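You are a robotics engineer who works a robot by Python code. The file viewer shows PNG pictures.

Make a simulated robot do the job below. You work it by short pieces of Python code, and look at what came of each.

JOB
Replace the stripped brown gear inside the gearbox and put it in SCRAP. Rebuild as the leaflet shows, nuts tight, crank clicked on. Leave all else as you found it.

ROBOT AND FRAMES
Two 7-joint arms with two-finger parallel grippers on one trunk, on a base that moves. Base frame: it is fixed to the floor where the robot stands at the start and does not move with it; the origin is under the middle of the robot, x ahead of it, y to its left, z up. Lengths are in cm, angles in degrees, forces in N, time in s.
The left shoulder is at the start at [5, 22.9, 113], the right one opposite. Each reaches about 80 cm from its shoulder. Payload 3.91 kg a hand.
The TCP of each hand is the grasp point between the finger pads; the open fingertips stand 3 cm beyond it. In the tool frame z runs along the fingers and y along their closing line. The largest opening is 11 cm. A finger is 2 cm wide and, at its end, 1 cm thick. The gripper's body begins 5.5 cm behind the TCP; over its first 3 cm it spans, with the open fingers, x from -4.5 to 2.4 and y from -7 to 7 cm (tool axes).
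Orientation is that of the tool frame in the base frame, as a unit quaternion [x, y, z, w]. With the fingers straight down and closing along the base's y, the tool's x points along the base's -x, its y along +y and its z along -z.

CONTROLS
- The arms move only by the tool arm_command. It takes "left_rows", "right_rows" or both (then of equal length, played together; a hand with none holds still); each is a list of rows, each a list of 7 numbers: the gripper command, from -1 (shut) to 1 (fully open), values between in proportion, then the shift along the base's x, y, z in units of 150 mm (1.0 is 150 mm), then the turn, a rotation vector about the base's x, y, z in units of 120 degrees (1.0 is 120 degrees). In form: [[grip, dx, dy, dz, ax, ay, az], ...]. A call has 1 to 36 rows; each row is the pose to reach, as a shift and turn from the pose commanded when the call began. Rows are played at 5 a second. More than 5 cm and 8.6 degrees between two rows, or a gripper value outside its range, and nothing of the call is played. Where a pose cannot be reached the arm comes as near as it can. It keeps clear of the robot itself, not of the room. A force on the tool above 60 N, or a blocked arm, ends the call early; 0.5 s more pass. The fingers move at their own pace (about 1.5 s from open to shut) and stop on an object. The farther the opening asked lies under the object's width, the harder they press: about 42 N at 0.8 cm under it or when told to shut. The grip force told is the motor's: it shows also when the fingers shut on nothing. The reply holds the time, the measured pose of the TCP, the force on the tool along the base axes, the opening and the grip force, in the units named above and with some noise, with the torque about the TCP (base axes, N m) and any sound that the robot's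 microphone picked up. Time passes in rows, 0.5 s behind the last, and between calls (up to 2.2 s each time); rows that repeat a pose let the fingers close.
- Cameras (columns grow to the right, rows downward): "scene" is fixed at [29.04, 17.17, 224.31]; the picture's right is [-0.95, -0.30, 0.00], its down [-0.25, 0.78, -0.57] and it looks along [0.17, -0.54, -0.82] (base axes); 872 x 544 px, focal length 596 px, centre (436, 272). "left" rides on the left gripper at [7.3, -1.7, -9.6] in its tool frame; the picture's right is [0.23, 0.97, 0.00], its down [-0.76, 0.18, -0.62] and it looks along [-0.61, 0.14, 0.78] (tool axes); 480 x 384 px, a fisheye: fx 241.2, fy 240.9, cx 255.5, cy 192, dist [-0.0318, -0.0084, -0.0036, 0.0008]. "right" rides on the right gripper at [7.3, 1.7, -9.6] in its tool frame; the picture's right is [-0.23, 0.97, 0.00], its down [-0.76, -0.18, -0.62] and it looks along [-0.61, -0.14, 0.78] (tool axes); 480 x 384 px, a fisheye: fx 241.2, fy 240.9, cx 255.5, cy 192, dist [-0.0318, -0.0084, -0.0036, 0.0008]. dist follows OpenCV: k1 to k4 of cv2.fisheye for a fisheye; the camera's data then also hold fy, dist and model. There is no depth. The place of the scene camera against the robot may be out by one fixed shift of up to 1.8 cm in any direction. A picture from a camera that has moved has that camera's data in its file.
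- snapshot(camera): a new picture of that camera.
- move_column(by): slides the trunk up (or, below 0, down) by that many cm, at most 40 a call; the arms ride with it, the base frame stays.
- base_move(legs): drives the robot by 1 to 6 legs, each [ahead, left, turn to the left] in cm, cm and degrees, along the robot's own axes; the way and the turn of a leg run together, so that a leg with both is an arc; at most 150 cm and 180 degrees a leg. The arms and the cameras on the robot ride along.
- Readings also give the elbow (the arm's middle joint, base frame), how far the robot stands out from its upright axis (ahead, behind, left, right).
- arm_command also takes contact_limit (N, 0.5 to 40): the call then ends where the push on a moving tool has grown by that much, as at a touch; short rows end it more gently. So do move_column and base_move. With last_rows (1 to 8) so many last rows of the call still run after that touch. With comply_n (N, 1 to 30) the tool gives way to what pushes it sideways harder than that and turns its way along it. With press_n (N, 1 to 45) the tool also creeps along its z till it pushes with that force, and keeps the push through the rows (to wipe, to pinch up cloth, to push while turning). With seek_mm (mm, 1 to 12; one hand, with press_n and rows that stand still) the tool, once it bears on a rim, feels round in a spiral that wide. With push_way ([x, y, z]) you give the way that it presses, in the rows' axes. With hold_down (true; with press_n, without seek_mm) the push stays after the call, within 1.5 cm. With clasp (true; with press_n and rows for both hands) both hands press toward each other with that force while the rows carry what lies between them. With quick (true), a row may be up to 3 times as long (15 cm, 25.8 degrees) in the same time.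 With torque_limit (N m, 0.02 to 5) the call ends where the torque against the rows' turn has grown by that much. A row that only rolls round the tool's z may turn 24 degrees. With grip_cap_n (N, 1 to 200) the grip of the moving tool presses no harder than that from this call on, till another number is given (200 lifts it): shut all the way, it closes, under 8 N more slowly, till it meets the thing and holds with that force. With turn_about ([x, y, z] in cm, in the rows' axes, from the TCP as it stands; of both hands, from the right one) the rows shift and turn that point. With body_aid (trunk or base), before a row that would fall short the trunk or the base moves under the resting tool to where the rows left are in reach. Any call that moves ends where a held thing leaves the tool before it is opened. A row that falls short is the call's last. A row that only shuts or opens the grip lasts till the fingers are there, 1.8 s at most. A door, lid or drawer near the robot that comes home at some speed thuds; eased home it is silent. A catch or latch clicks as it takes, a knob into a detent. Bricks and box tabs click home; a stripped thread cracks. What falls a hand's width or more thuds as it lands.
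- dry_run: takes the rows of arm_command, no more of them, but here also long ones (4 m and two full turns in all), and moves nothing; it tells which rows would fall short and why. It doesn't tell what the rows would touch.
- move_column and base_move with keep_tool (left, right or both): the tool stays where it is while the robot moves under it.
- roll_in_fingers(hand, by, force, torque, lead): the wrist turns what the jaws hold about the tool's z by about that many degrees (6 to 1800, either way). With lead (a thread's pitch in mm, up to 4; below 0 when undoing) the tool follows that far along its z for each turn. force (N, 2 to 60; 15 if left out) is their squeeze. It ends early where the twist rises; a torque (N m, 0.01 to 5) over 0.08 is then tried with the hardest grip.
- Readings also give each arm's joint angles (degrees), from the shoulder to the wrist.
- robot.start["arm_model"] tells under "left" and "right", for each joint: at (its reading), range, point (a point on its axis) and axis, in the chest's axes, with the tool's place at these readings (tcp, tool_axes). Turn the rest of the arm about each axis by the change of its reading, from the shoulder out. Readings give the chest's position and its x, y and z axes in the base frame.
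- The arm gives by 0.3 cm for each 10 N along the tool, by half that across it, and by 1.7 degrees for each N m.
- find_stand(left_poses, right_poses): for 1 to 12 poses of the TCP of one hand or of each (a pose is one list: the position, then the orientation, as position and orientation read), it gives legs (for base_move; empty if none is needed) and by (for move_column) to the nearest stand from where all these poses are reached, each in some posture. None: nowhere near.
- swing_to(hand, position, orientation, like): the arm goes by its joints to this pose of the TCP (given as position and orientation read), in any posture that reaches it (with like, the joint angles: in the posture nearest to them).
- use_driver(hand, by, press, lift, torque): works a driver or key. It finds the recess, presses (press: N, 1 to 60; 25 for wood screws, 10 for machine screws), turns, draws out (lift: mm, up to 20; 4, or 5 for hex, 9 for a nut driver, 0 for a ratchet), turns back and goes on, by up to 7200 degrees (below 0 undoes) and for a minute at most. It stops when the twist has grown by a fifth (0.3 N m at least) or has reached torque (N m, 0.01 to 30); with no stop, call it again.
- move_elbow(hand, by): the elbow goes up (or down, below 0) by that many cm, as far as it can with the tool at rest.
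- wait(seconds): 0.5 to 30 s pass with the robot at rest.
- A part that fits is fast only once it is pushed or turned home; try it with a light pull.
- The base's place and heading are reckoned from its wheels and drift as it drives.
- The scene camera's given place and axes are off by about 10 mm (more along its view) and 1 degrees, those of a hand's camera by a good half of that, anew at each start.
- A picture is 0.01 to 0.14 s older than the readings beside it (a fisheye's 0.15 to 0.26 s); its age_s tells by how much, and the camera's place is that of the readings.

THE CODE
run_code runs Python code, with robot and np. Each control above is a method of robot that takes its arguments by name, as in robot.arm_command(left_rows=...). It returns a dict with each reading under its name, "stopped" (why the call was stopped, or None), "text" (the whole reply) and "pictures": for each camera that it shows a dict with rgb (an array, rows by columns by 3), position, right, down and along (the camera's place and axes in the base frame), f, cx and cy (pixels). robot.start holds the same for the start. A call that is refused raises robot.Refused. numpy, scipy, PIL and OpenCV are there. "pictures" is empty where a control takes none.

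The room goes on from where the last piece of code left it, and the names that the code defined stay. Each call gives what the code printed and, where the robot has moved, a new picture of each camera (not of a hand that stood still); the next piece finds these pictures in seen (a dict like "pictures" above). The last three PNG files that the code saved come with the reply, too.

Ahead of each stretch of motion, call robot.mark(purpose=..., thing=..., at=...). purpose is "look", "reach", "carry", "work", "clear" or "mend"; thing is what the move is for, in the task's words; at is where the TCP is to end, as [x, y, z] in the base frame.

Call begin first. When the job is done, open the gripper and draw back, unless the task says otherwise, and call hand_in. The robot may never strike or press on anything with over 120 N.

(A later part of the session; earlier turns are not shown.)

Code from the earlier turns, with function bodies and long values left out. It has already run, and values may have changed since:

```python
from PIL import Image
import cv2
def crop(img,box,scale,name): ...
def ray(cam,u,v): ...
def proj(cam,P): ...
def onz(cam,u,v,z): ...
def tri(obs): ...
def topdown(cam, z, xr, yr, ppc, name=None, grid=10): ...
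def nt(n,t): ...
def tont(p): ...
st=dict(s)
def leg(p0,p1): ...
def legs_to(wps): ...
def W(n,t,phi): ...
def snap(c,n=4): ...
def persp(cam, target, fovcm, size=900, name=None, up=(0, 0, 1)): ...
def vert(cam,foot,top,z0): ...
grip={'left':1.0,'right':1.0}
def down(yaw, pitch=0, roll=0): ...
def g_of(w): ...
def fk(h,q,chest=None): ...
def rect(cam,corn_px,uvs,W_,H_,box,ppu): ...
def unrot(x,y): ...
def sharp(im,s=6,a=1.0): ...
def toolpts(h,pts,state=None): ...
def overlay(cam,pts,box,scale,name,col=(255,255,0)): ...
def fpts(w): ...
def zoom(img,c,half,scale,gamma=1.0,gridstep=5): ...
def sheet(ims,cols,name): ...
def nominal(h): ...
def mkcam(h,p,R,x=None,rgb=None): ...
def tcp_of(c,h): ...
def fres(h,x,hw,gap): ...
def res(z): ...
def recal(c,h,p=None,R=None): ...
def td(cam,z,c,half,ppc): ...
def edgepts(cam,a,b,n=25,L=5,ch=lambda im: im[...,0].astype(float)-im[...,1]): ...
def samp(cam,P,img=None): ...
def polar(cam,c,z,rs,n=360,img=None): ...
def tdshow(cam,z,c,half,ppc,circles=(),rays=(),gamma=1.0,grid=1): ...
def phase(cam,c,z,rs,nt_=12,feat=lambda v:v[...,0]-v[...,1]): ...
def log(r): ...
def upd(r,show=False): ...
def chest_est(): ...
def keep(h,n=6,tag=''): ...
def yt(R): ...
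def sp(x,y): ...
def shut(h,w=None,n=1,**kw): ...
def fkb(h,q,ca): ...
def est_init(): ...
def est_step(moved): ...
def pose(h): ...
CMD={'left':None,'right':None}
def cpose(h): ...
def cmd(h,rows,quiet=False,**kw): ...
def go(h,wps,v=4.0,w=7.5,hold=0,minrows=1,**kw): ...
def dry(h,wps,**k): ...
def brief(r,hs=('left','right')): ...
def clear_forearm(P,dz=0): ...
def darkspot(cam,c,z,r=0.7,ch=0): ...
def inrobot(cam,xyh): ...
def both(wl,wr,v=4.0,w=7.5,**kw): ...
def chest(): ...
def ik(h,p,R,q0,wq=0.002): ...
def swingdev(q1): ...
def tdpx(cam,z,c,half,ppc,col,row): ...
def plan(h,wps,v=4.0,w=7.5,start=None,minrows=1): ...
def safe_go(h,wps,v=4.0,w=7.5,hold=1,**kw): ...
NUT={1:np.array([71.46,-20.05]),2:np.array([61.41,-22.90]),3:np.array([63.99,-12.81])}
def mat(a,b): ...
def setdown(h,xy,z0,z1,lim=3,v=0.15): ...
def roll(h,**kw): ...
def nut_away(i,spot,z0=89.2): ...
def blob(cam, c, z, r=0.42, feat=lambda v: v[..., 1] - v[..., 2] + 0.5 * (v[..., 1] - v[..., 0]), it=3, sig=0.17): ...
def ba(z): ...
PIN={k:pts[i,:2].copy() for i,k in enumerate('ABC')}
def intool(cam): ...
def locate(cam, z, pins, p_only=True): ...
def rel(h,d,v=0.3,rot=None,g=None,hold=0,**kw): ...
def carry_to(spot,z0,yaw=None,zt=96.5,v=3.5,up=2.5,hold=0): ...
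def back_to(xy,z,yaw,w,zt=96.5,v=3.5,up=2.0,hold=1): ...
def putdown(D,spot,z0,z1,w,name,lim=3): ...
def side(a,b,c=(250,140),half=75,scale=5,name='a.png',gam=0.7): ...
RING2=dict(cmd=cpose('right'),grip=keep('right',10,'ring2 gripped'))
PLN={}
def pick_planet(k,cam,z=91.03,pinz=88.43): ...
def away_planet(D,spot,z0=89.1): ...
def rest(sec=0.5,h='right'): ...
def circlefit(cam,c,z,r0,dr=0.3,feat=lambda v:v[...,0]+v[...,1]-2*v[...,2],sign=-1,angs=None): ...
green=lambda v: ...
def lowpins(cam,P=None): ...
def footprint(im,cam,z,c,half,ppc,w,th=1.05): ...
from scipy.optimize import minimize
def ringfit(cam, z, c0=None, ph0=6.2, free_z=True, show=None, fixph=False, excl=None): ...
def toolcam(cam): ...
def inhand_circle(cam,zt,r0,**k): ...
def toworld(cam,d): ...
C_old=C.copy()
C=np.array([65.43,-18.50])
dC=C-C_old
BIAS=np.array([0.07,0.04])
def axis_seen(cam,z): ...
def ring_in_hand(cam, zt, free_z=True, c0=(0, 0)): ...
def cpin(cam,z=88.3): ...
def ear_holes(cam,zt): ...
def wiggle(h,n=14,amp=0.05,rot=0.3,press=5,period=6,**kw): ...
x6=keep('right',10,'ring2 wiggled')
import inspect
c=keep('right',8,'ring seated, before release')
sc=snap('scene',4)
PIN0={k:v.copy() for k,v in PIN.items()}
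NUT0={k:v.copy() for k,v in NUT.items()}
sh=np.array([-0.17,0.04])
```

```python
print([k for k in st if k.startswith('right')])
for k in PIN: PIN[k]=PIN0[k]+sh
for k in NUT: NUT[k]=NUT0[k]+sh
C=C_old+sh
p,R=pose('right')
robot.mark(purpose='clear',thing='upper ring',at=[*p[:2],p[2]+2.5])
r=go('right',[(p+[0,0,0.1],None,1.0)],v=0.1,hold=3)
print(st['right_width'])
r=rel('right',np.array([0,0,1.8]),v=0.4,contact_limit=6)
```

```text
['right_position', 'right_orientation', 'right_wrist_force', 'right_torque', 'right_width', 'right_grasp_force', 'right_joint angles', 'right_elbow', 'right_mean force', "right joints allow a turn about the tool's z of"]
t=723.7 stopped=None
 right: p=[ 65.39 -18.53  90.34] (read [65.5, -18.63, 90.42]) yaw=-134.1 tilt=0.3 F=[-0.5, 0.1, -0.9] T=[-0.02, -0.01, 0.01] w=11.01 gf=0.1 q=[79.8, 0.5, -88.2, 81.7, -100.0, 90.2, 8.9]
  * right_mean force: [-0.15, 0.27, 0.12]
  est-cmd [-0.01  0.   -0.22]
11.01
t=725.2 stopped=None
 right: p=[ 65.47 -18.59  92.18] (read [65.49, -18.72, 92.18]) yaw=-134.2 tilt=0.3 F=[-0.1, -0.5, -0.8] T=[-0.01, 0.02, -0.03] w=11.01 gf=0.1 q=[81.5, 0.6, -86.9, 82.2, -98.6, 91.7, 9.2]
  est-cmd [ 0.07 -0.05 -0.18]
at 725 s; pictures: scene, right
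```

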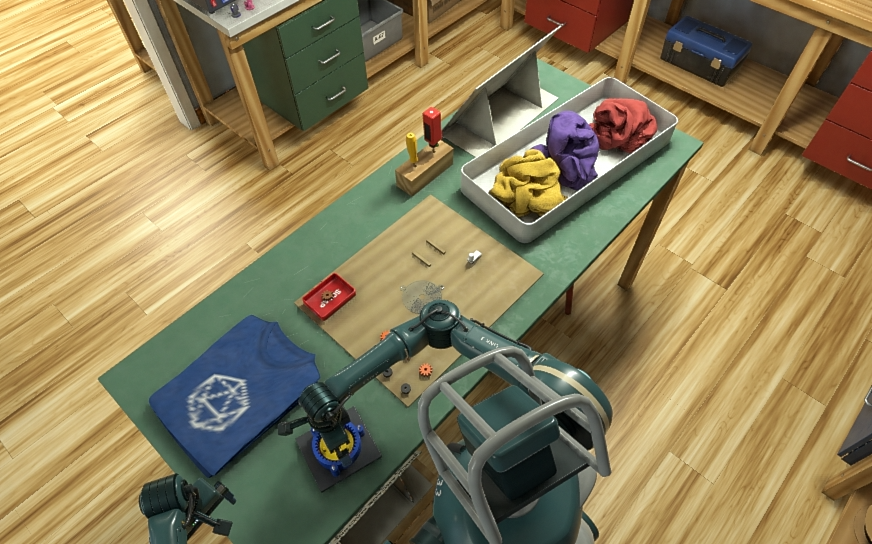

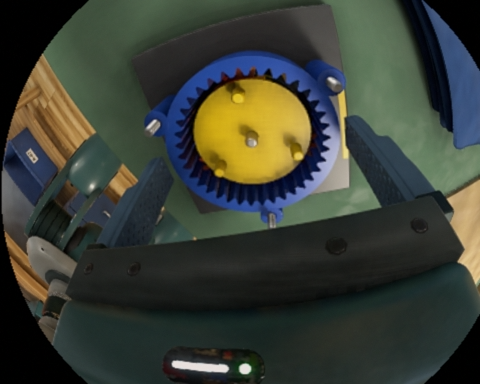

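```python
c=keep('right',8,'ring released')
print(ringfit(c,88.55,c0=C-BIAS), ringfit(c,88.55,c0=C-BIAS,free_z=False))
print(locate(c,88.43,PIN))
Image.fromarray(tdshow(c,88.43,C,7.5,60,circles=[(p,0.3) for p in PIN.values()]+[(C,0.3)],gamma=0.8)).save('a.png')
side(PLN['A']['grip'],PLN['A']['rel'],name='b.png')
side(PLN['A']['up'],PLN['A']['down'],name='c.png')
for k in 'ABC':
    for t in ['grip','up','down','rel']:
        print(k,t,PLN[k][t]['p'],np.round(yt(PLN[k][t]['R']),2),PLN[k][t]['raw']['w'])
```

```text
(array([ 65.394, -18.584,  88.621,   6.134]), 27, 0.96) (array([ 65.363, -18.602,  88.55 ,   6.118]), 27, 0.96)
[[ 0.057 -0.007 35.   ]
 [-0.017 -0.032 27.   ]
 [ 0.081  0.059 53.   ]]
A grip [ 67.653 -16.407  90.959] [-133.98    0.25] 3.24
A up [ 67.647 -16.365  92.413] [-133.9     0.15] 3.24
A down [ 63.124 -49.054  88.153] [-133.92    0.28] 3.24
A rel [ 63.115 -49.023  88.068] [-133.92    0.22] 4.44
B grip [ 66.438 -21.443  91.053] [-74.23   0.22] 3.23
B up [ 66.462 -21.463  92.376] [-74.33   0.17] 3.23
B down [ 57.027 -45.817  88.213] [-74.31   0.18] 3.23
B rel [ 57.027 -45.817  88.213] [-74.31   0.18] 4.45
C grip [ 62.818 -17.873  91.013] [-13.69   0.05] 3.24
C up [ 62.805 -17.845  92.305] [-13.61   0.05] 3.24
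C down [ 50.943 -42.452  88.13 ] [-13.65   0.07] 3.24
C rel [ 50.943 -42.452  88.13 ] [-13.65   0.07] 4.4
at 725 s; pictures: a.png, b.png, c.png
```

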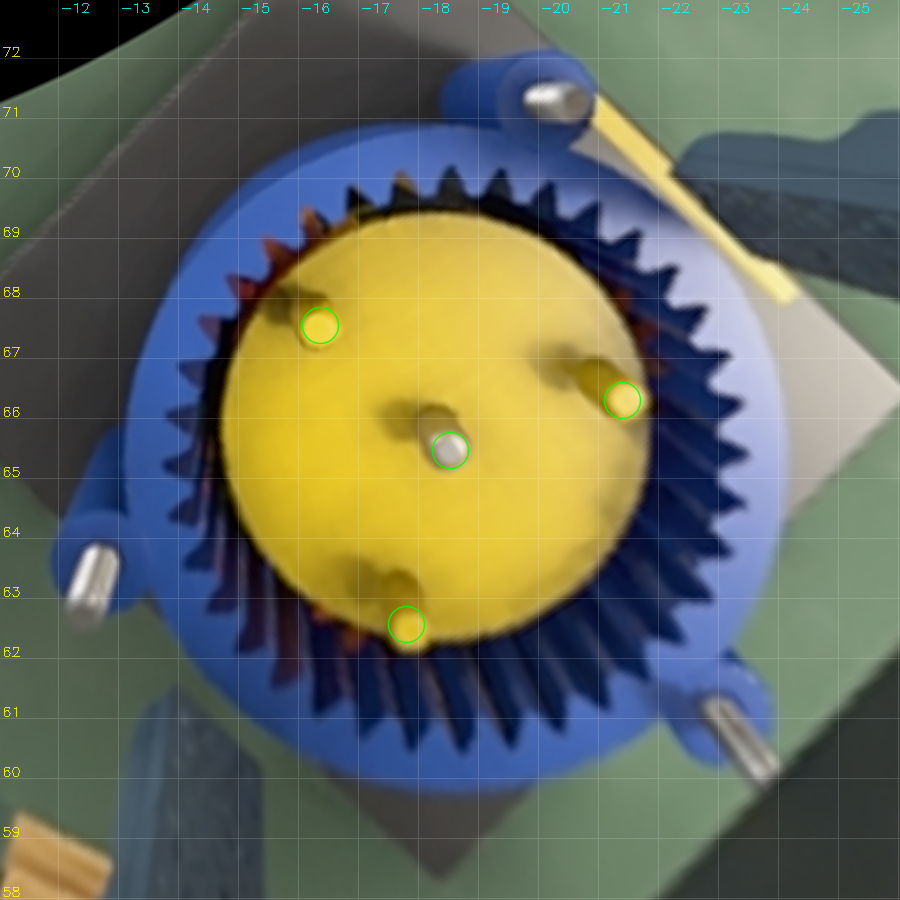

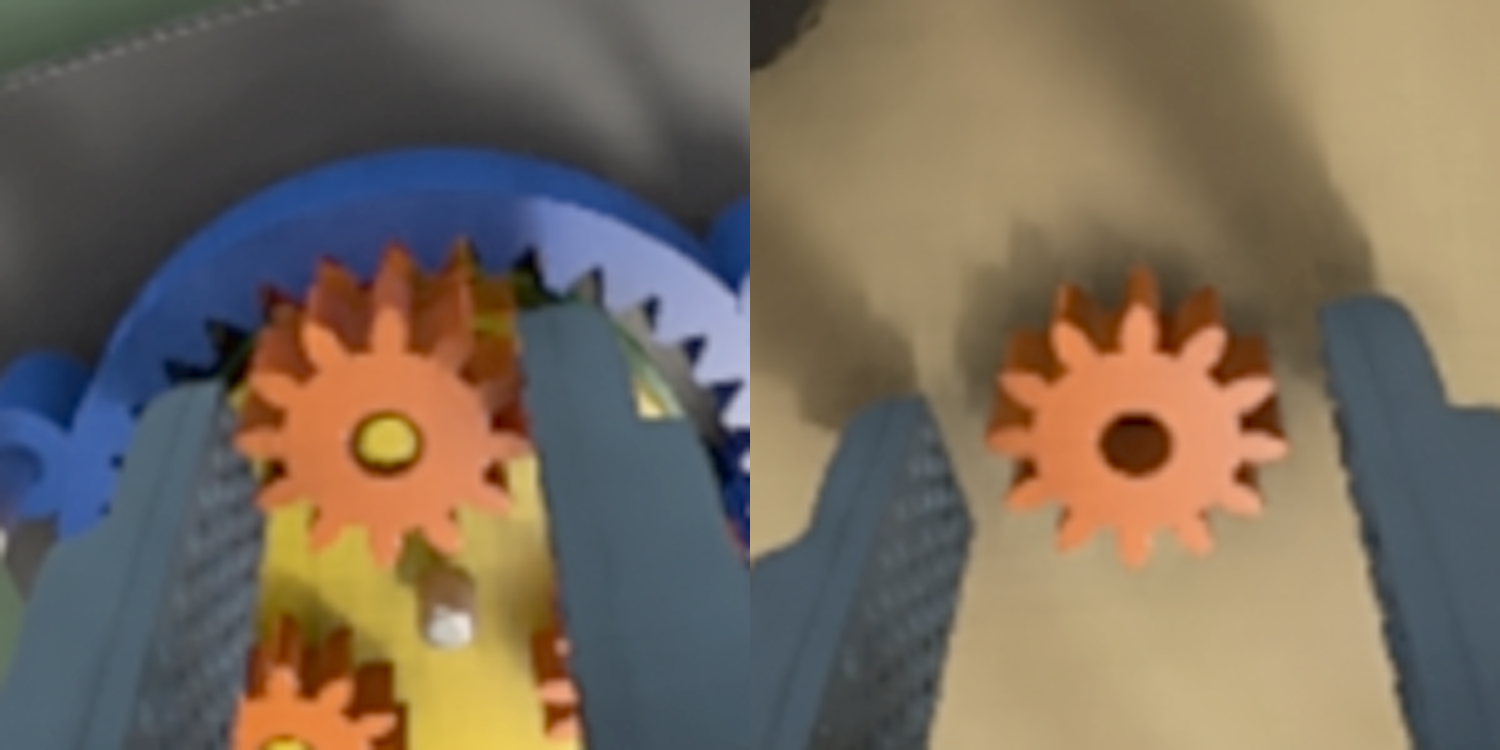

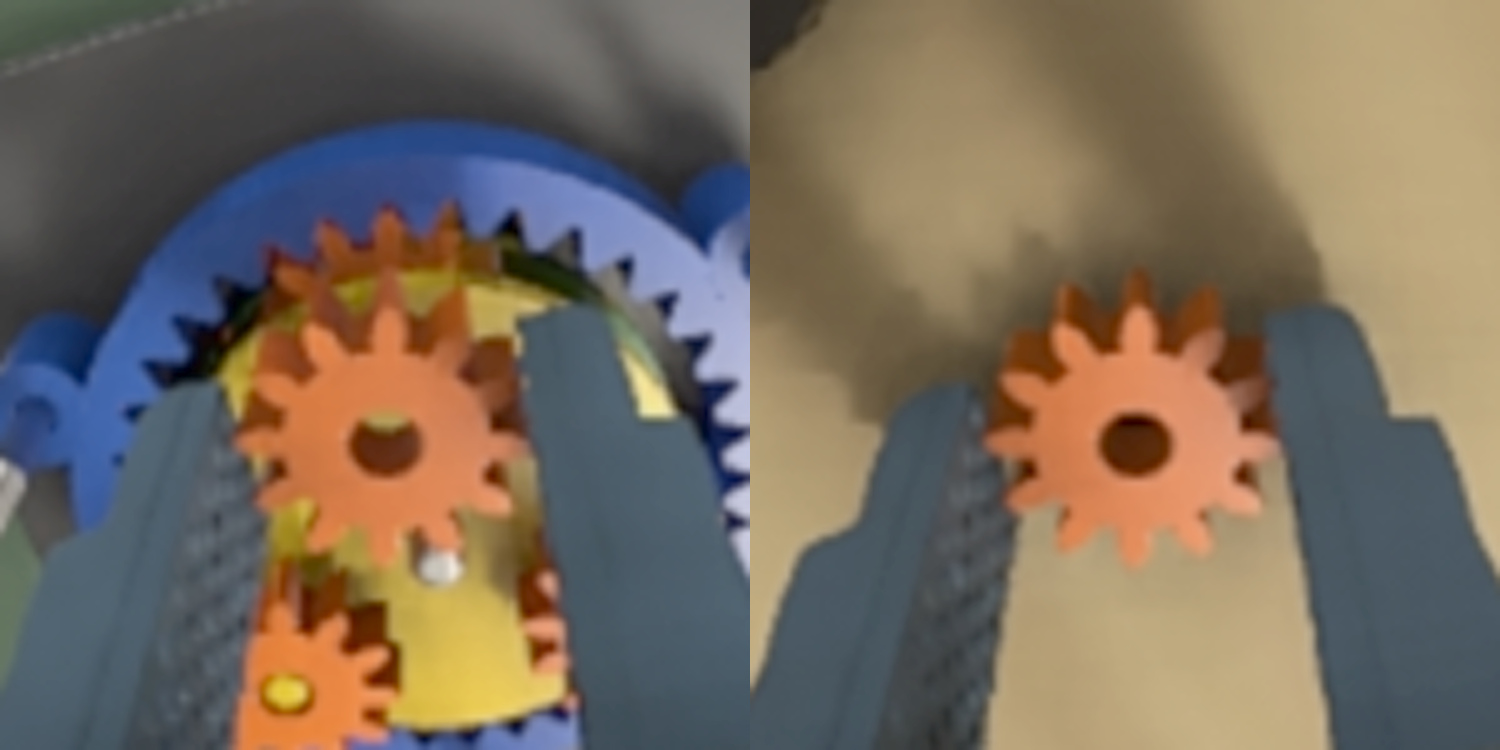

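```python
p,R=CMD['right']; CMD['right']=(p+[0.03,-0.02,-0.18],R)
D=PLN['A']; pr=D['rel']['p']
robot.mark(purpose='reach',thing='orange planet gear',at=[*D['rest'][0]])
r=back_to(D['rest'][0][:2],88.17,-134,4.4,hold=3)
c=keep('right',8,'planet A before grip')
side(D['rel'],c,name='a.png')
def gear_in_hand(cam,ztop):
    tc=toolcam(cam); zt=-(cam['p'][2]-ztop)
    P,r_=darkspot(tc,(0,0),zt,r=0.62); P,r_=darkspot(tc,P[:2],zt,r=0.62)
    ph=phase(tc,P[:2],zt,np.arange(1.3,1.55,0.03),feat=lambda v:v[...,0]-v[...,1])
    return np.round(P,3),round(r_,3),np.round(ph,1)
for k in (D['grip'],D['up'],D['down'],D['rel']):
    kk=dict(k); kk['p']=np.array([0,0,88.15]); print(gear_in_hand(kk,85.65))
print(gear_in_hand(c,85.65))
```

```text
t=728.5 stopped=None
 right: p=[ 63.16 -49.23  88.12] (read [63.17, -49.35, 88.18]) yaw=-134.0 tilt=0.2 F=[-0.5, 1.1, 0.1] T=[-0.02, -0.02, 0.0] w=4.64 gf=0.1 q=[77.6, 36.2, -85.0, 80.1, -99.6, 85.9, -28.4]
  * right_mean force: [0.42, -0.11, -0.34]
  est-cmd [ 0.03 -0.17 -0.05]
(array([ 0.086, -0.042, -2.5  ]), np.float64(0.339), array([15.4, 12.4]))
(array([ 0.085, -0.016, -2.5  ]), np.float64(0.395), array([15.4, 13.3]))
(array([ 0.041, -0.006, -2.5  ]), np.float64(0.42), array([15.4, 14.8]))
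(array([ 0.035, -0.002, -2.5  ]), np.float64(0.417), array([15.3, 16.6]))
(array([-0.06 , -0.07 , -2.468]), np.float64(0.417), array([15.3, 17.2]))
at 729 s; pictures: scene, right, a.png
```

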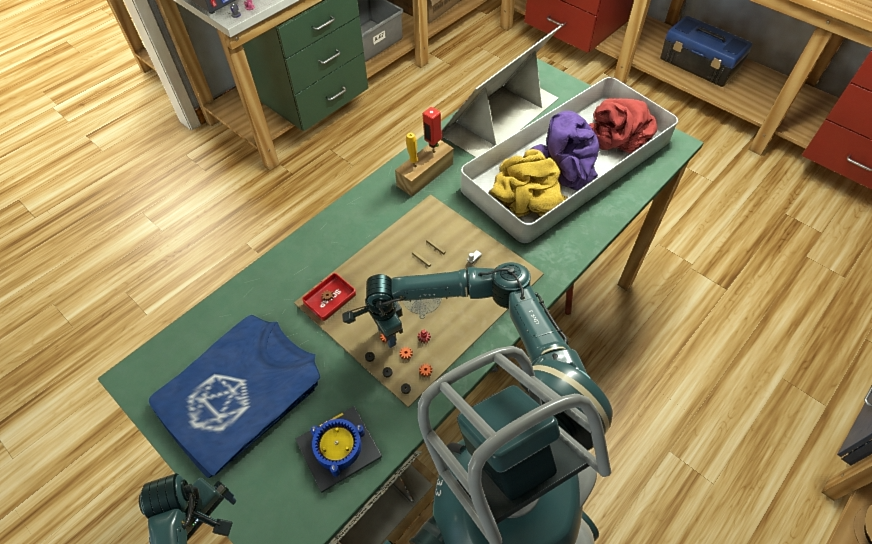

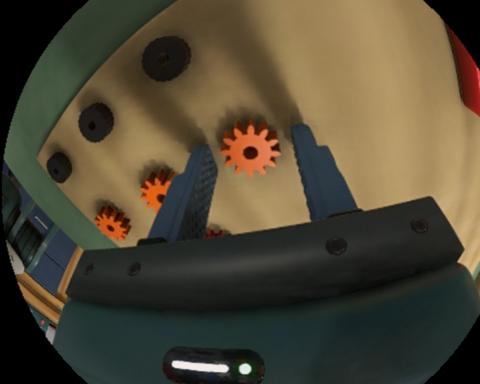

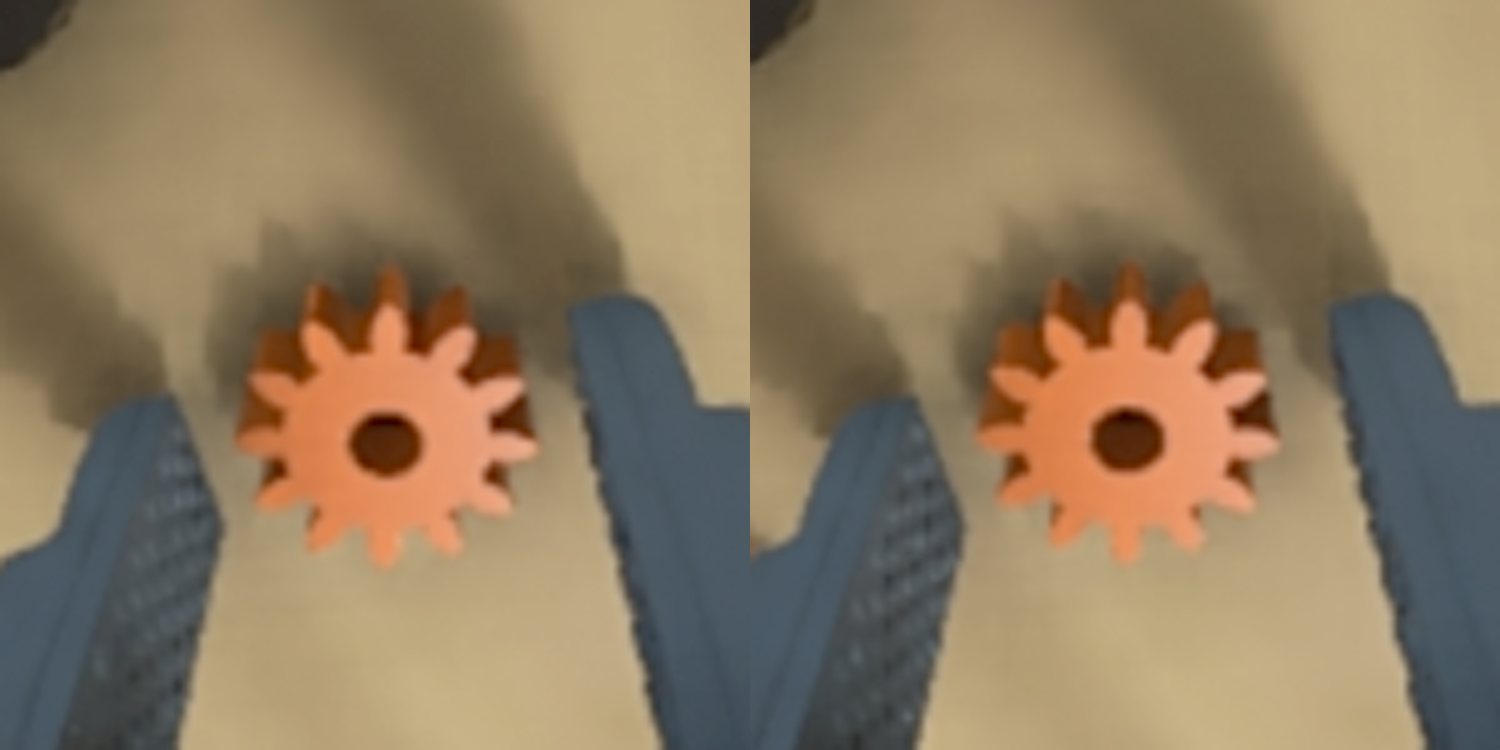

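```python
r=shut('right',None,2,grip_cap_n=20)
g=keep('right',8,'planet A gripped'); D['g2']=g
print(gear_in_hand(g,85.65))
assert 3.1<st['right_width']<3.35
robot.mark(purpose='carry',thing='orange planet gear',at=[*PIN['A'],91.55])
r=carry_to(PIN['A']+[-0.03,0.03],92.45,yaw=-134,hold=3)
c=keep('right',8,'planet A over pin')
side(D['up'],c,name='a.png')
Image.fromarray(tdshow(c,88.43,C,7.5,60,circles=[(p,0.3) for p in PIN.values()]+[(C,0.3)],gamma=0.8)).save('b.png')
```

```text
t=730.1 stopped=None
 right: p=[ 63.15 -49.17  88.13] (read [63.16, -49.34, 88.19]) yaw=-133.9 tilt=0.2 F=[1.1, 0.5, -0.2] T=[0.04, 0.02, 0.01] w=3.2 gf=20.6 q=[77.6, 36.2, -85.0, 80.2, -99.6, 85.9, -28.4]
  * right_mean force: [0.08, -0.02, -0.19]
  est-cmd [ 0.03 -0.12 -0.04]
(array([-0.041,  0.005, -2.476]), np.float64(0.416), array([15.1, 15.4]))
t=733.6 stopped=None
 right: p=[ 67.52 -16.42  92.39] (read [67.52, -16.52, 92.42]) yaw=-134.0 tilt=0.3 F=[0.9, -1.0, 0.1] T=[0.02, 0.05, 0.0] w=3.2 gf=20.5 q=[81.9, -5.2, -86.7, 74.4, -99.1, 91.6, 7.0]
  * right_mean force: [0.03, -0.08, 0.07]
  est-cmd [ 0.01 -0.07 -0.06]
at 734 s; pictures: scene, right, a.png, b.png
```

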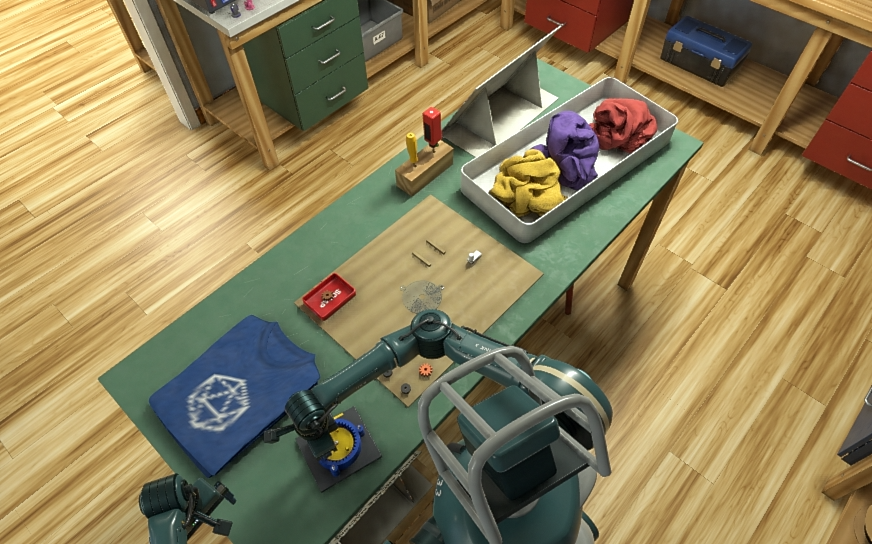

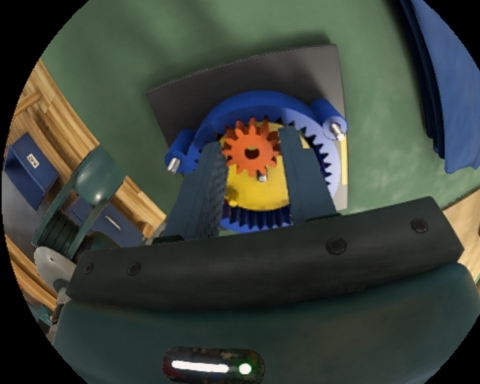

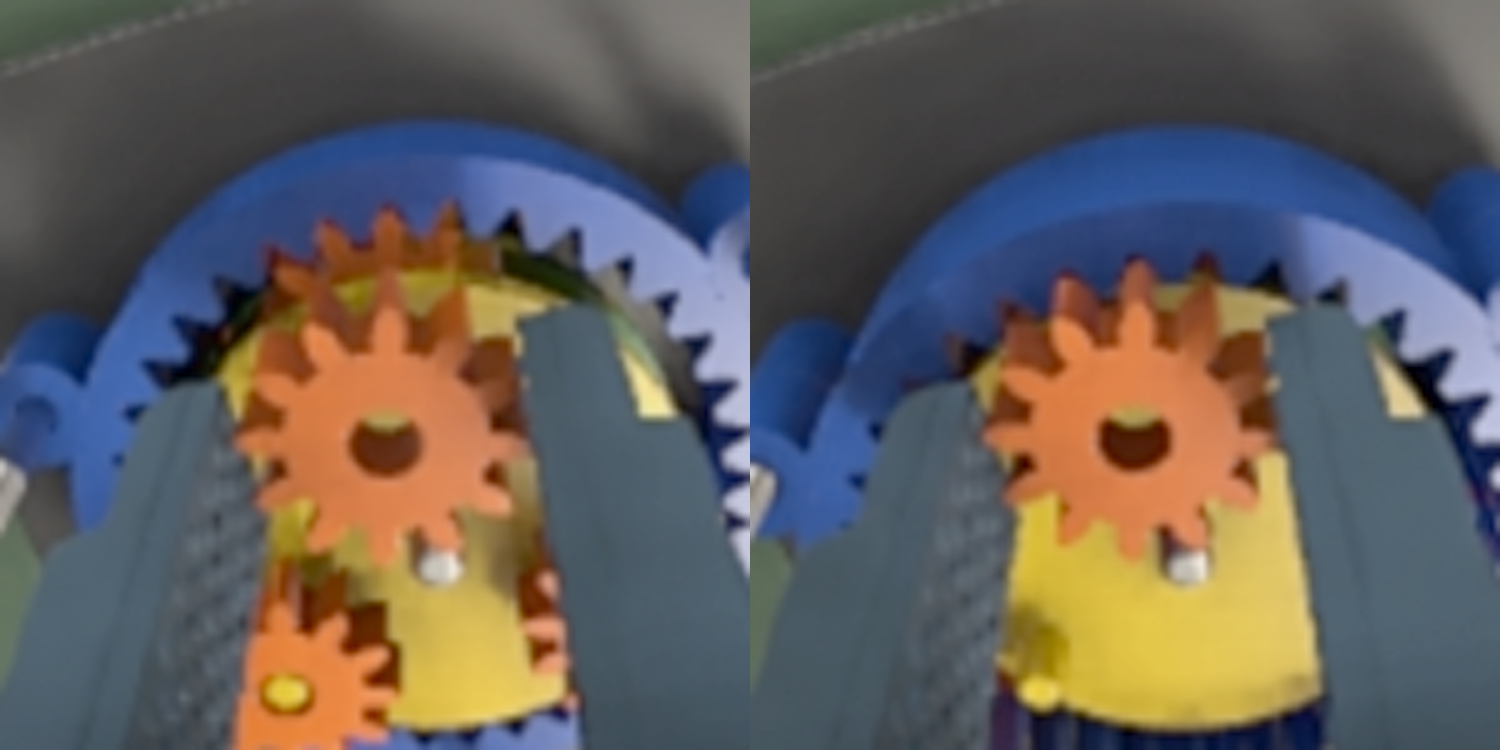

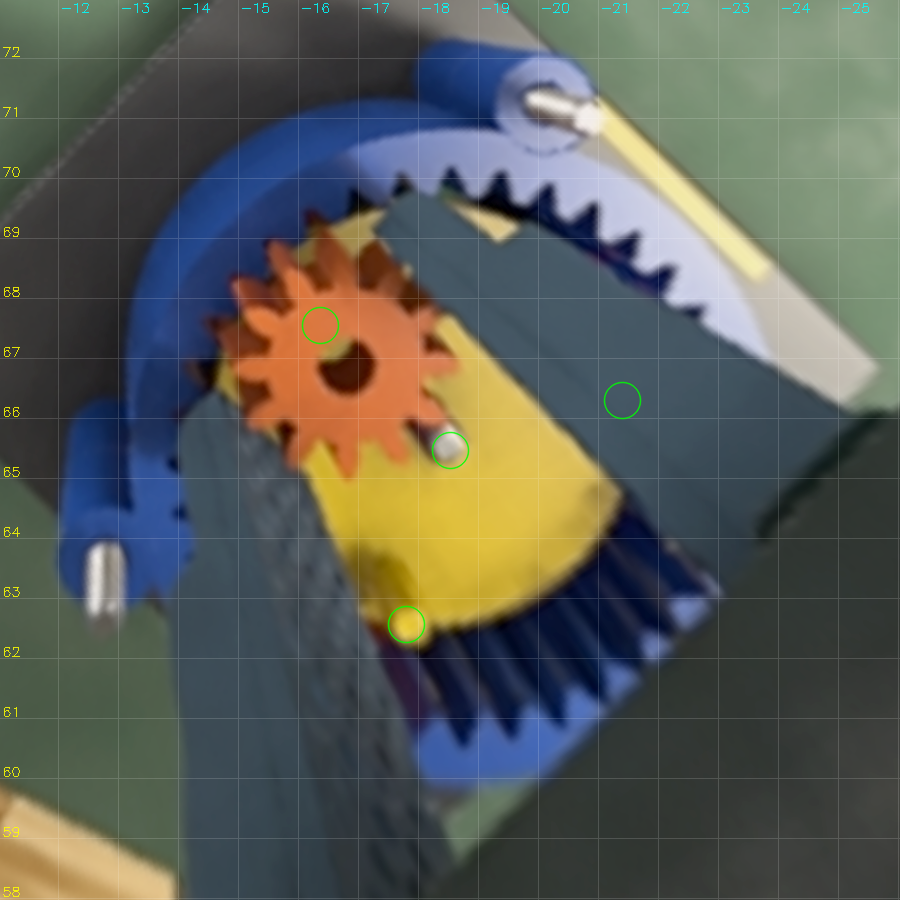

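```python
def gear_c(cam,zt=-2.5):
    # gear's centre in the hand by its tooth pattern (top face)
    tc=toolcam(cam); img=cam['rgb'].astype(np.float32)
    F=(img[...,0]-0.0*img[...,2])[...,None]*((img[...,0]>img[...,1]*1.25)[...,None])
    P,r_=darkspot(tc,(0,0),zt,r=0.62); P,r_=darkspot(tc,P[:2],zt,r=0.62)
    return P
def pin_in_hand(cam,guess,z=88.3,feat=lambda v:v[...,2],r=0.5):
    tc=toolcam(cam); zt=-(cam['p'][2]-z); P,con=blob(tc,guess,zt,r=r,feat=feat); return P,con
for nm,k in (('up',D['up']),('grip',D['grip']),('now',c)):
    print(nm,k['p'],pin_in_hand(k,(3,0)),pin_in_hand(k,(4.5,-2.6),88.43,feat=lambda v:v[...,1]-v[...,2]+0.5*(v[...,1]-v[...,0]),r=0.42))
print(ringfit(c,88.55,c0=C-BIAS,free_z=False))
def shift_between(a,b,c0,half=22):
    # pixel shift of a patch from picture a to b
    A_=a['rgb'].astype(np.float32); B_=b['rgb'].astype(np.float32)
    x,y=c0; yy,xx=np.mgrid[-half:half+1,-half:half+1].astype(np.float32); m=(np.hypot(xx,yy)<half)
    T0=cv2.remap(A_,xx+x,yy+y,cv2.INTER_CUBIC)[m]; T0=T0-T0.mean(0)
    def cost(s):
        T1=cv2.remap(B_,(xx+x+s[0]).astype(np.float32),(yy+y+s[1]).astype(np.float32),cv2.INTER_CUBIC)[m]; T1=T1-T1.mean(0)
        return -(T0*T1).sum()/np.sqrt((T0**2).sum()*(T1**2).sum())
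    o=minimize(cost,[0,0],method='Nelder-Mead',options=dict(initial_simplex=[[0,0],[1,0],[0,1]],xatol=0.02)); return o.x,-o.fun
print(shift_between(D['up'],c,(252,153),24), shift_between(D['down'],g,(252,153),24),shift_between(D['up'],D['down'],(252,153),24), shift_between(D['up'],D['grip'],(252,153),24))
tc=toolcam(c); print(proj(tc,[0,0,-2.5]),proj(tc,[0.1,0,-2.5]),proj(tc,[0,0.1,-2.5]),proj(tc,[0,0,-2.4]))
```

```text
up [ 67.647 -16.365  92.413] (array([ 2.981,  0.057, -4.113]), np.float64(118.0)) (array([ 4.551, -2.655, -3.983]), np.float64(91.625))
grip [ 67.653 -16.407  90.959] (array([ 2.929,  0.169, -2.659]), np.float64(123.0)) (array([ 4.497, -2.51 , -2.529]), np.float64(103.5))
now [ 67.521 -16.418  92.385] (array([ 2.958,  0.049, -4.085]), np.float64(113.65000000000009)) (array([ 4.488, -2.472, -3.955]), np.float64(49.125))
(array([ 65.442, -18.587,  88.55 ,   6.262]), 9, 0.94)
(array([-0.257, -1.026]), np.float64(0.9673659205436707)) (array([-0.262, -1.003]), np.float64(0.9938754439353943)) (array([ 0.064, -0.255]), np.float64(0.92330002784729)) (array([-0.035,  0.163]), np.float64(0.7649142742156982))
[251.537 152.897] [251.959 154.389] [253.264 152.543] [251.508 153.764]
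at 734 s; pictures: none, as the robot has not moved
```

```python
d=toworld(c,np.array([0.0,0.03]))
p,R=cpose('right')
r=go('right',[([p[0]+d[0],p[1]+d[1],91.35],None,None)],v=0.1,contact_limit=3)
print(r['text'][:400])
c=keep('right',8,'planet A lowered')
side(D['grip'],c,name='a.png')
```

```text
t=735.6 stopped=stopped in row 7 (right hand): the force on the tool changed by as much as was asked; the commanded pose now lies on the row's line, as far along as the tool got
 right: p=[ 67.51 -16.44  92.02] (read [67.57, -16.49, 92.06]) yaw=-134.1 tilt=0.2 F=[0.6, -0.1, 0.3] T=[0.02, -0.03, 0.03] w=3.2 gf=20.3 q=[81.6, -5.2, -87.0, 74.3, -99.3, 91.3, 7.0]
time_s: 735.6
left_position: [80.38, 6.67, 103.03]
left_orientation: [0.175, 0.985, -0.003, 0.0]
left_wrist_force: [0.5, -0.7, -0.6]
left_torque: [-0.03, 0.0, 0.0]
left_width: 10.94
left_grasp_force: 0.1
left_joint angles: [120.9, 67.0, -116.4, 99.6, -78.1, 90.2, -144.0]
left_elbow: [61.92, 30.58, 121.62]
right_position: [67.57, -16.49, 92.06]
right_orientation: [0.921, 0.39, 0.001, 0.002]
right_w
at 736 s; pictures: scene, right, a.png
```

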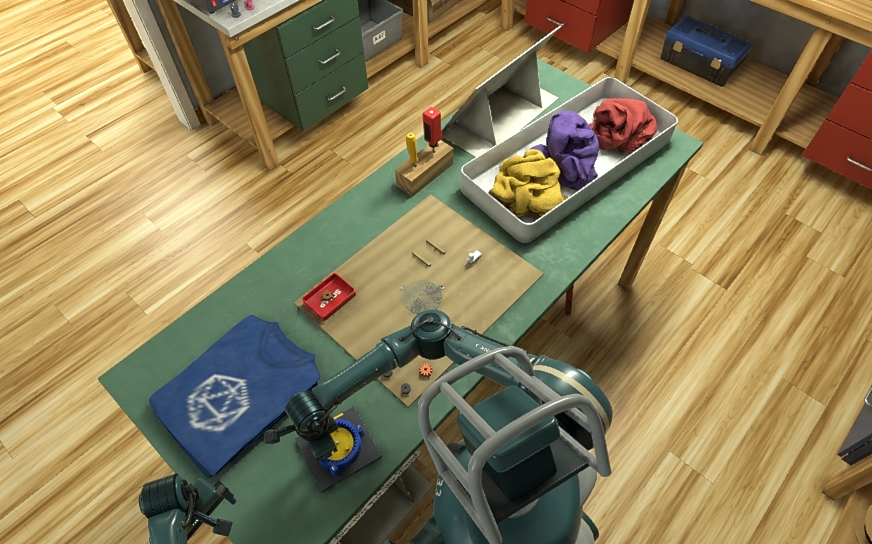

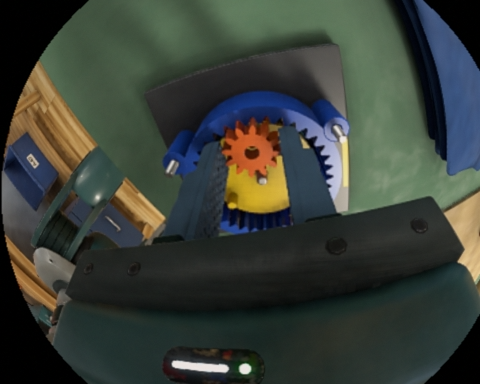

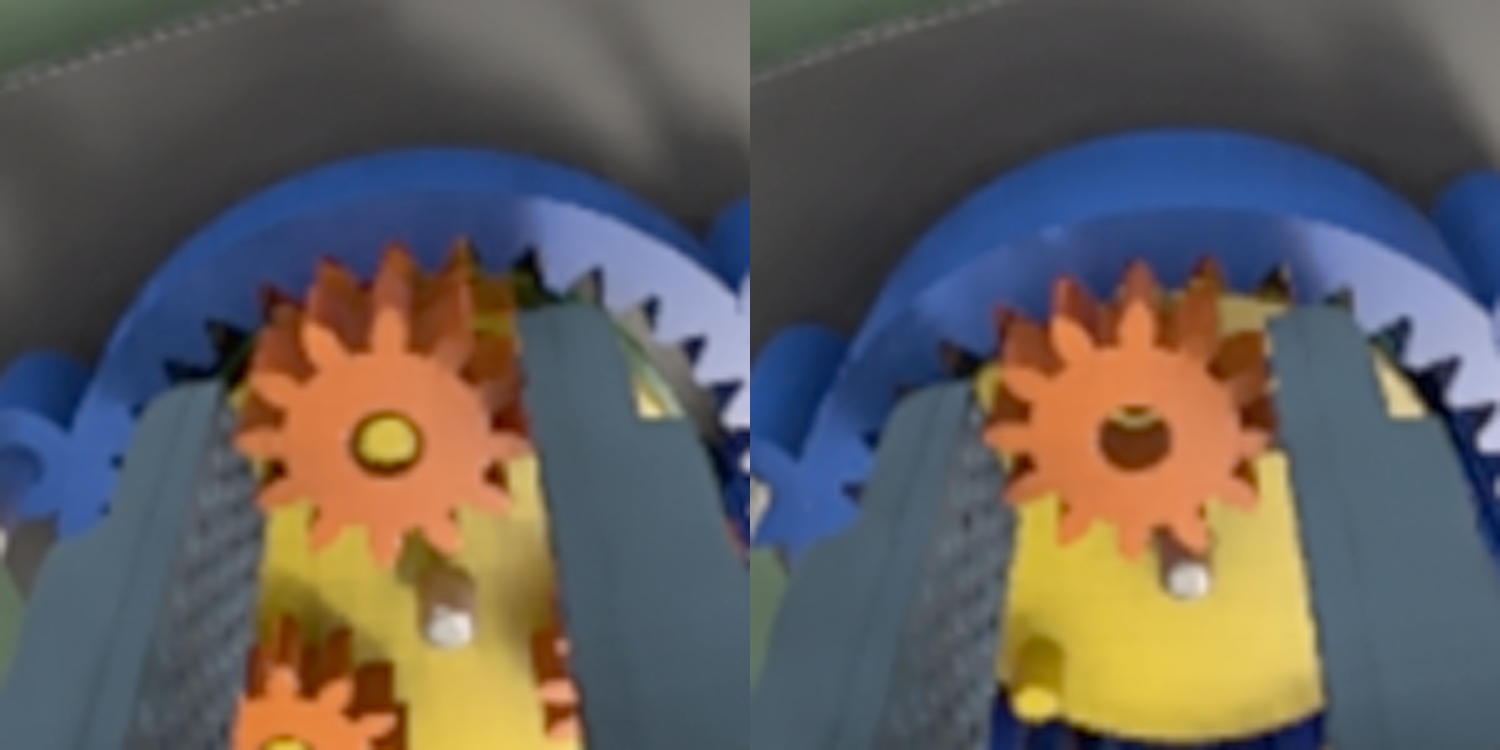

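```python
yel=lambda v:v[...,1]-v[...,2]+0.5*(v[...,1]-v[...,0])
print(c['p'],pin_in_hand(c,(3,0)),pin_in_hand(c,(4.5,-2.6),88.43,feat=yel,r=0.42))
print(ringfit(c,88.55,c0=C-BIAS,free_z=False), ring_in_hand(c,c['p'][2]-88.55,free_z=False,c0=(3,0)))
print(shift_between(g,c,(252,153),24))
tc=toolcam(c); zt=-(c['p'][2]-88.55)
im=tdshow(tc,zt,(0,0),3.2,130,circles=[((-0.04,0),1.75),((-0.04,0),0.38),((3,0),4.8),((3,0),4.27)],rays=[((-0.04,0),15.1+30*k,1.2,1.75) for k in range(12)],gamma=0.7,grid=0)
Image.fromarray(im).save('a.png')
```

```text
[ 67.51  -16.437  92.021] (array([ 2.917,  0.036, -3.721]), np.float64(111.0)) (array([ 4.402, -2.542, -3.591]), np.float64(60.0))
(array([ 65.478, -18.558,  88.55 ,   6.018]), 11, 0.87) (array([ 2.948, -0.002, -3.471,  0.152]), 11, 0.88)
(array([-0.088, -0.064]), np.float64(0.8953206539154053))
at 736 s; pictures: a.png
```

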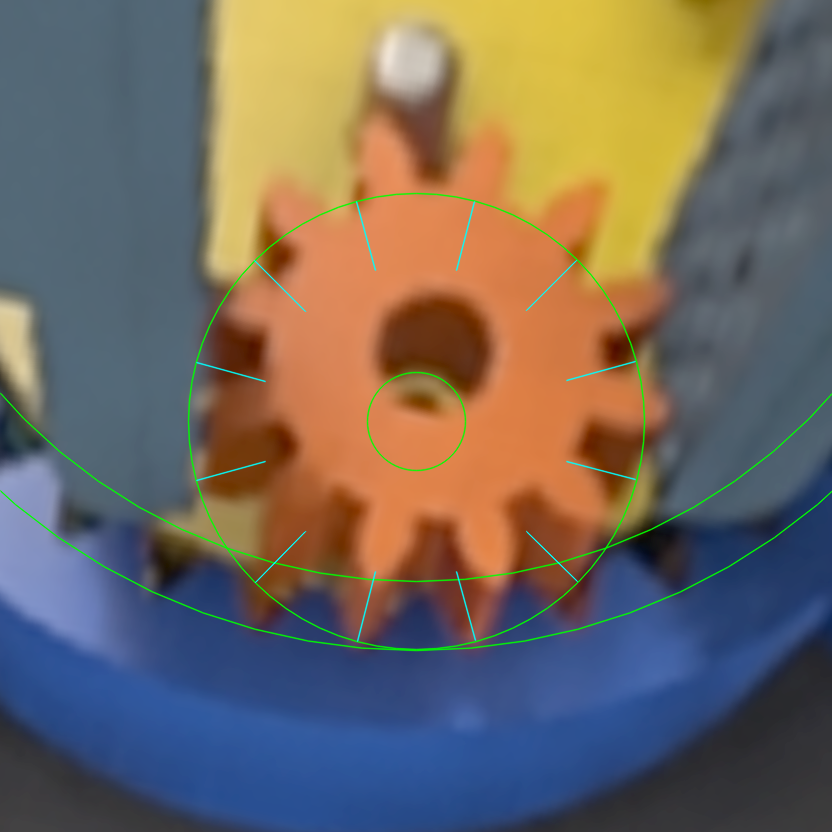

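```python
robot.mark(purpose='work',thing='orange planet gear',at=[*PIN['A'],91.55])
r=wiggle('right',n=10,amp=0.05,rot=1.2,press=3)
c=keep('right',8,'planet A wiggled')
side(D['grip'],c,name='a.png')
print(c['p'],pin_in_hand(c,(3,0)),shift_between(g,c,(252,153),24))
```

```text
t=737.7 stopped=None
 right: p=[ 67.48 -16.4   91.58] (read [67.66, -16.51, 91.58]) yaw=-134.3 tilt=0.1 F=[0.9, -1.5, 2.0] T=[0.01, 0.05, -0.01] w=3.2 gf=20.6 q=[81.2, -5.3, -87.3, 74.0, -99.4, 91.0, 7.1]
[ 67.483 -16.403  91.583] (array([ 2.884,  0.101, -3.283]), np.float64(108.0)) (array([-0.081, -0.126]), np.float64(0.9083829522132874))
at 738 s; pictures: scene, right, a.png
```

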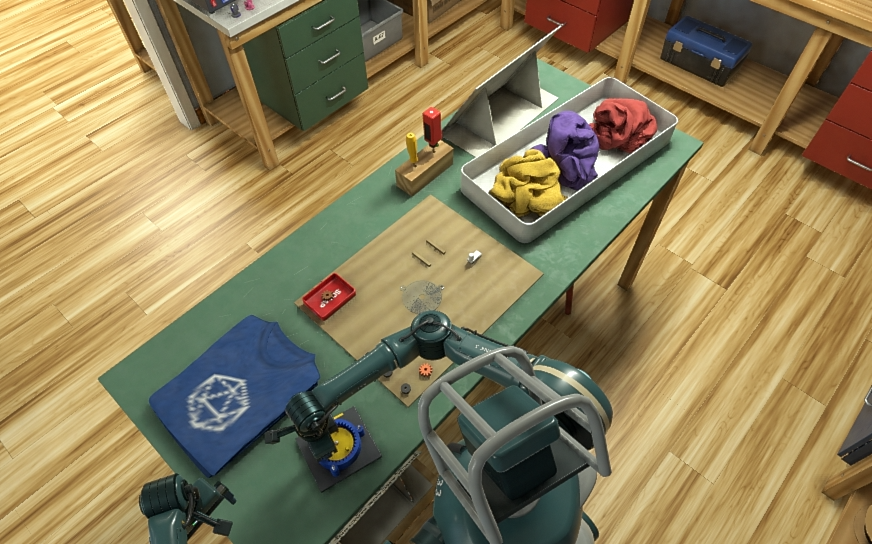

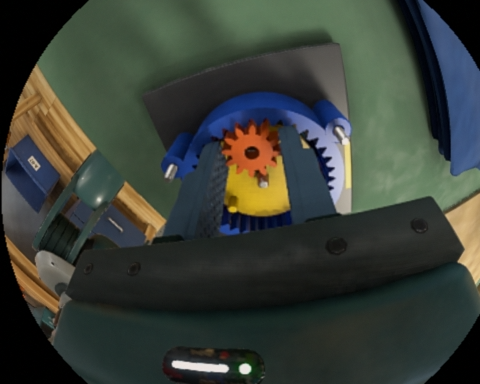

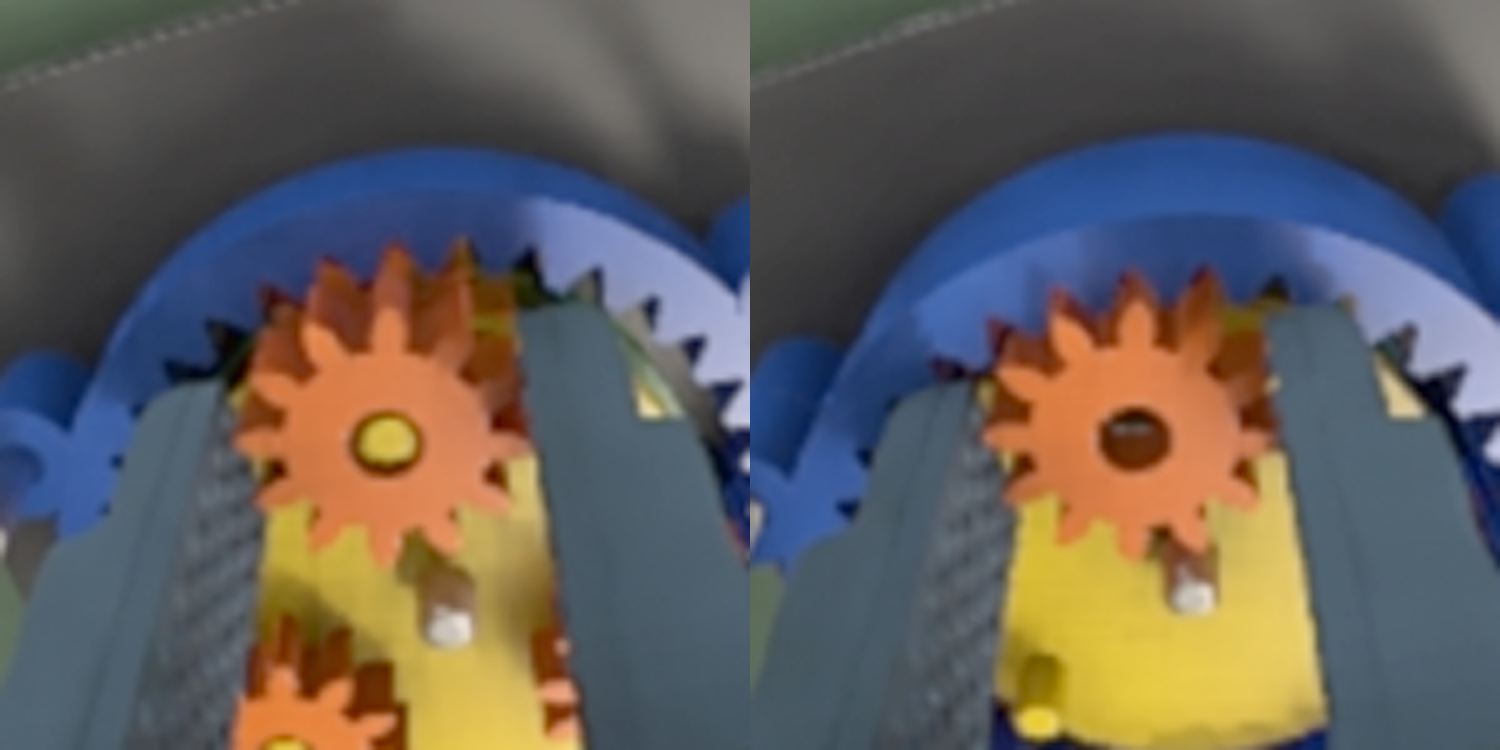

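```python
p,R=pose('right')
robot.mark(purpose='clear',thing='orange planet gear',at=[*p[:2],p[2]+2])
r=go('right',[(p+[0,0,0.08],None,g_of(4.2))],v=0.1,hold=3)
c=keep('right',8,'planet A released')
side(D['grip'],c,name='a.png')
Image.fromarray(tdshow(c,88.43,C,7.5,60,circles=[(p,0.3) for p in PIN.values()]+[(C,0.3)],gamma=0.8)).save('b.png')
```

```text
t=738.9 stopped=None
 right: p=[ 67.59 -16.5   91.66] (read [67.75, -16.46, 91.75]) yaw=-134.1 tilt=0.4 F=[1.8, -1.7, 3.1] T=[-0.04, -0.07, 0.09] w=4.21 gf=0.0 q=[81.4, -5.3, -87.4, 74.0, -99.6, 91.0, 6.9]
  * right_mean force: [0.94, -1.73, 2.93]
  est-cmd [ 0.11 -0.1   0.  ]
at 739 s; pictures: scene, right, a.png, b.png
```

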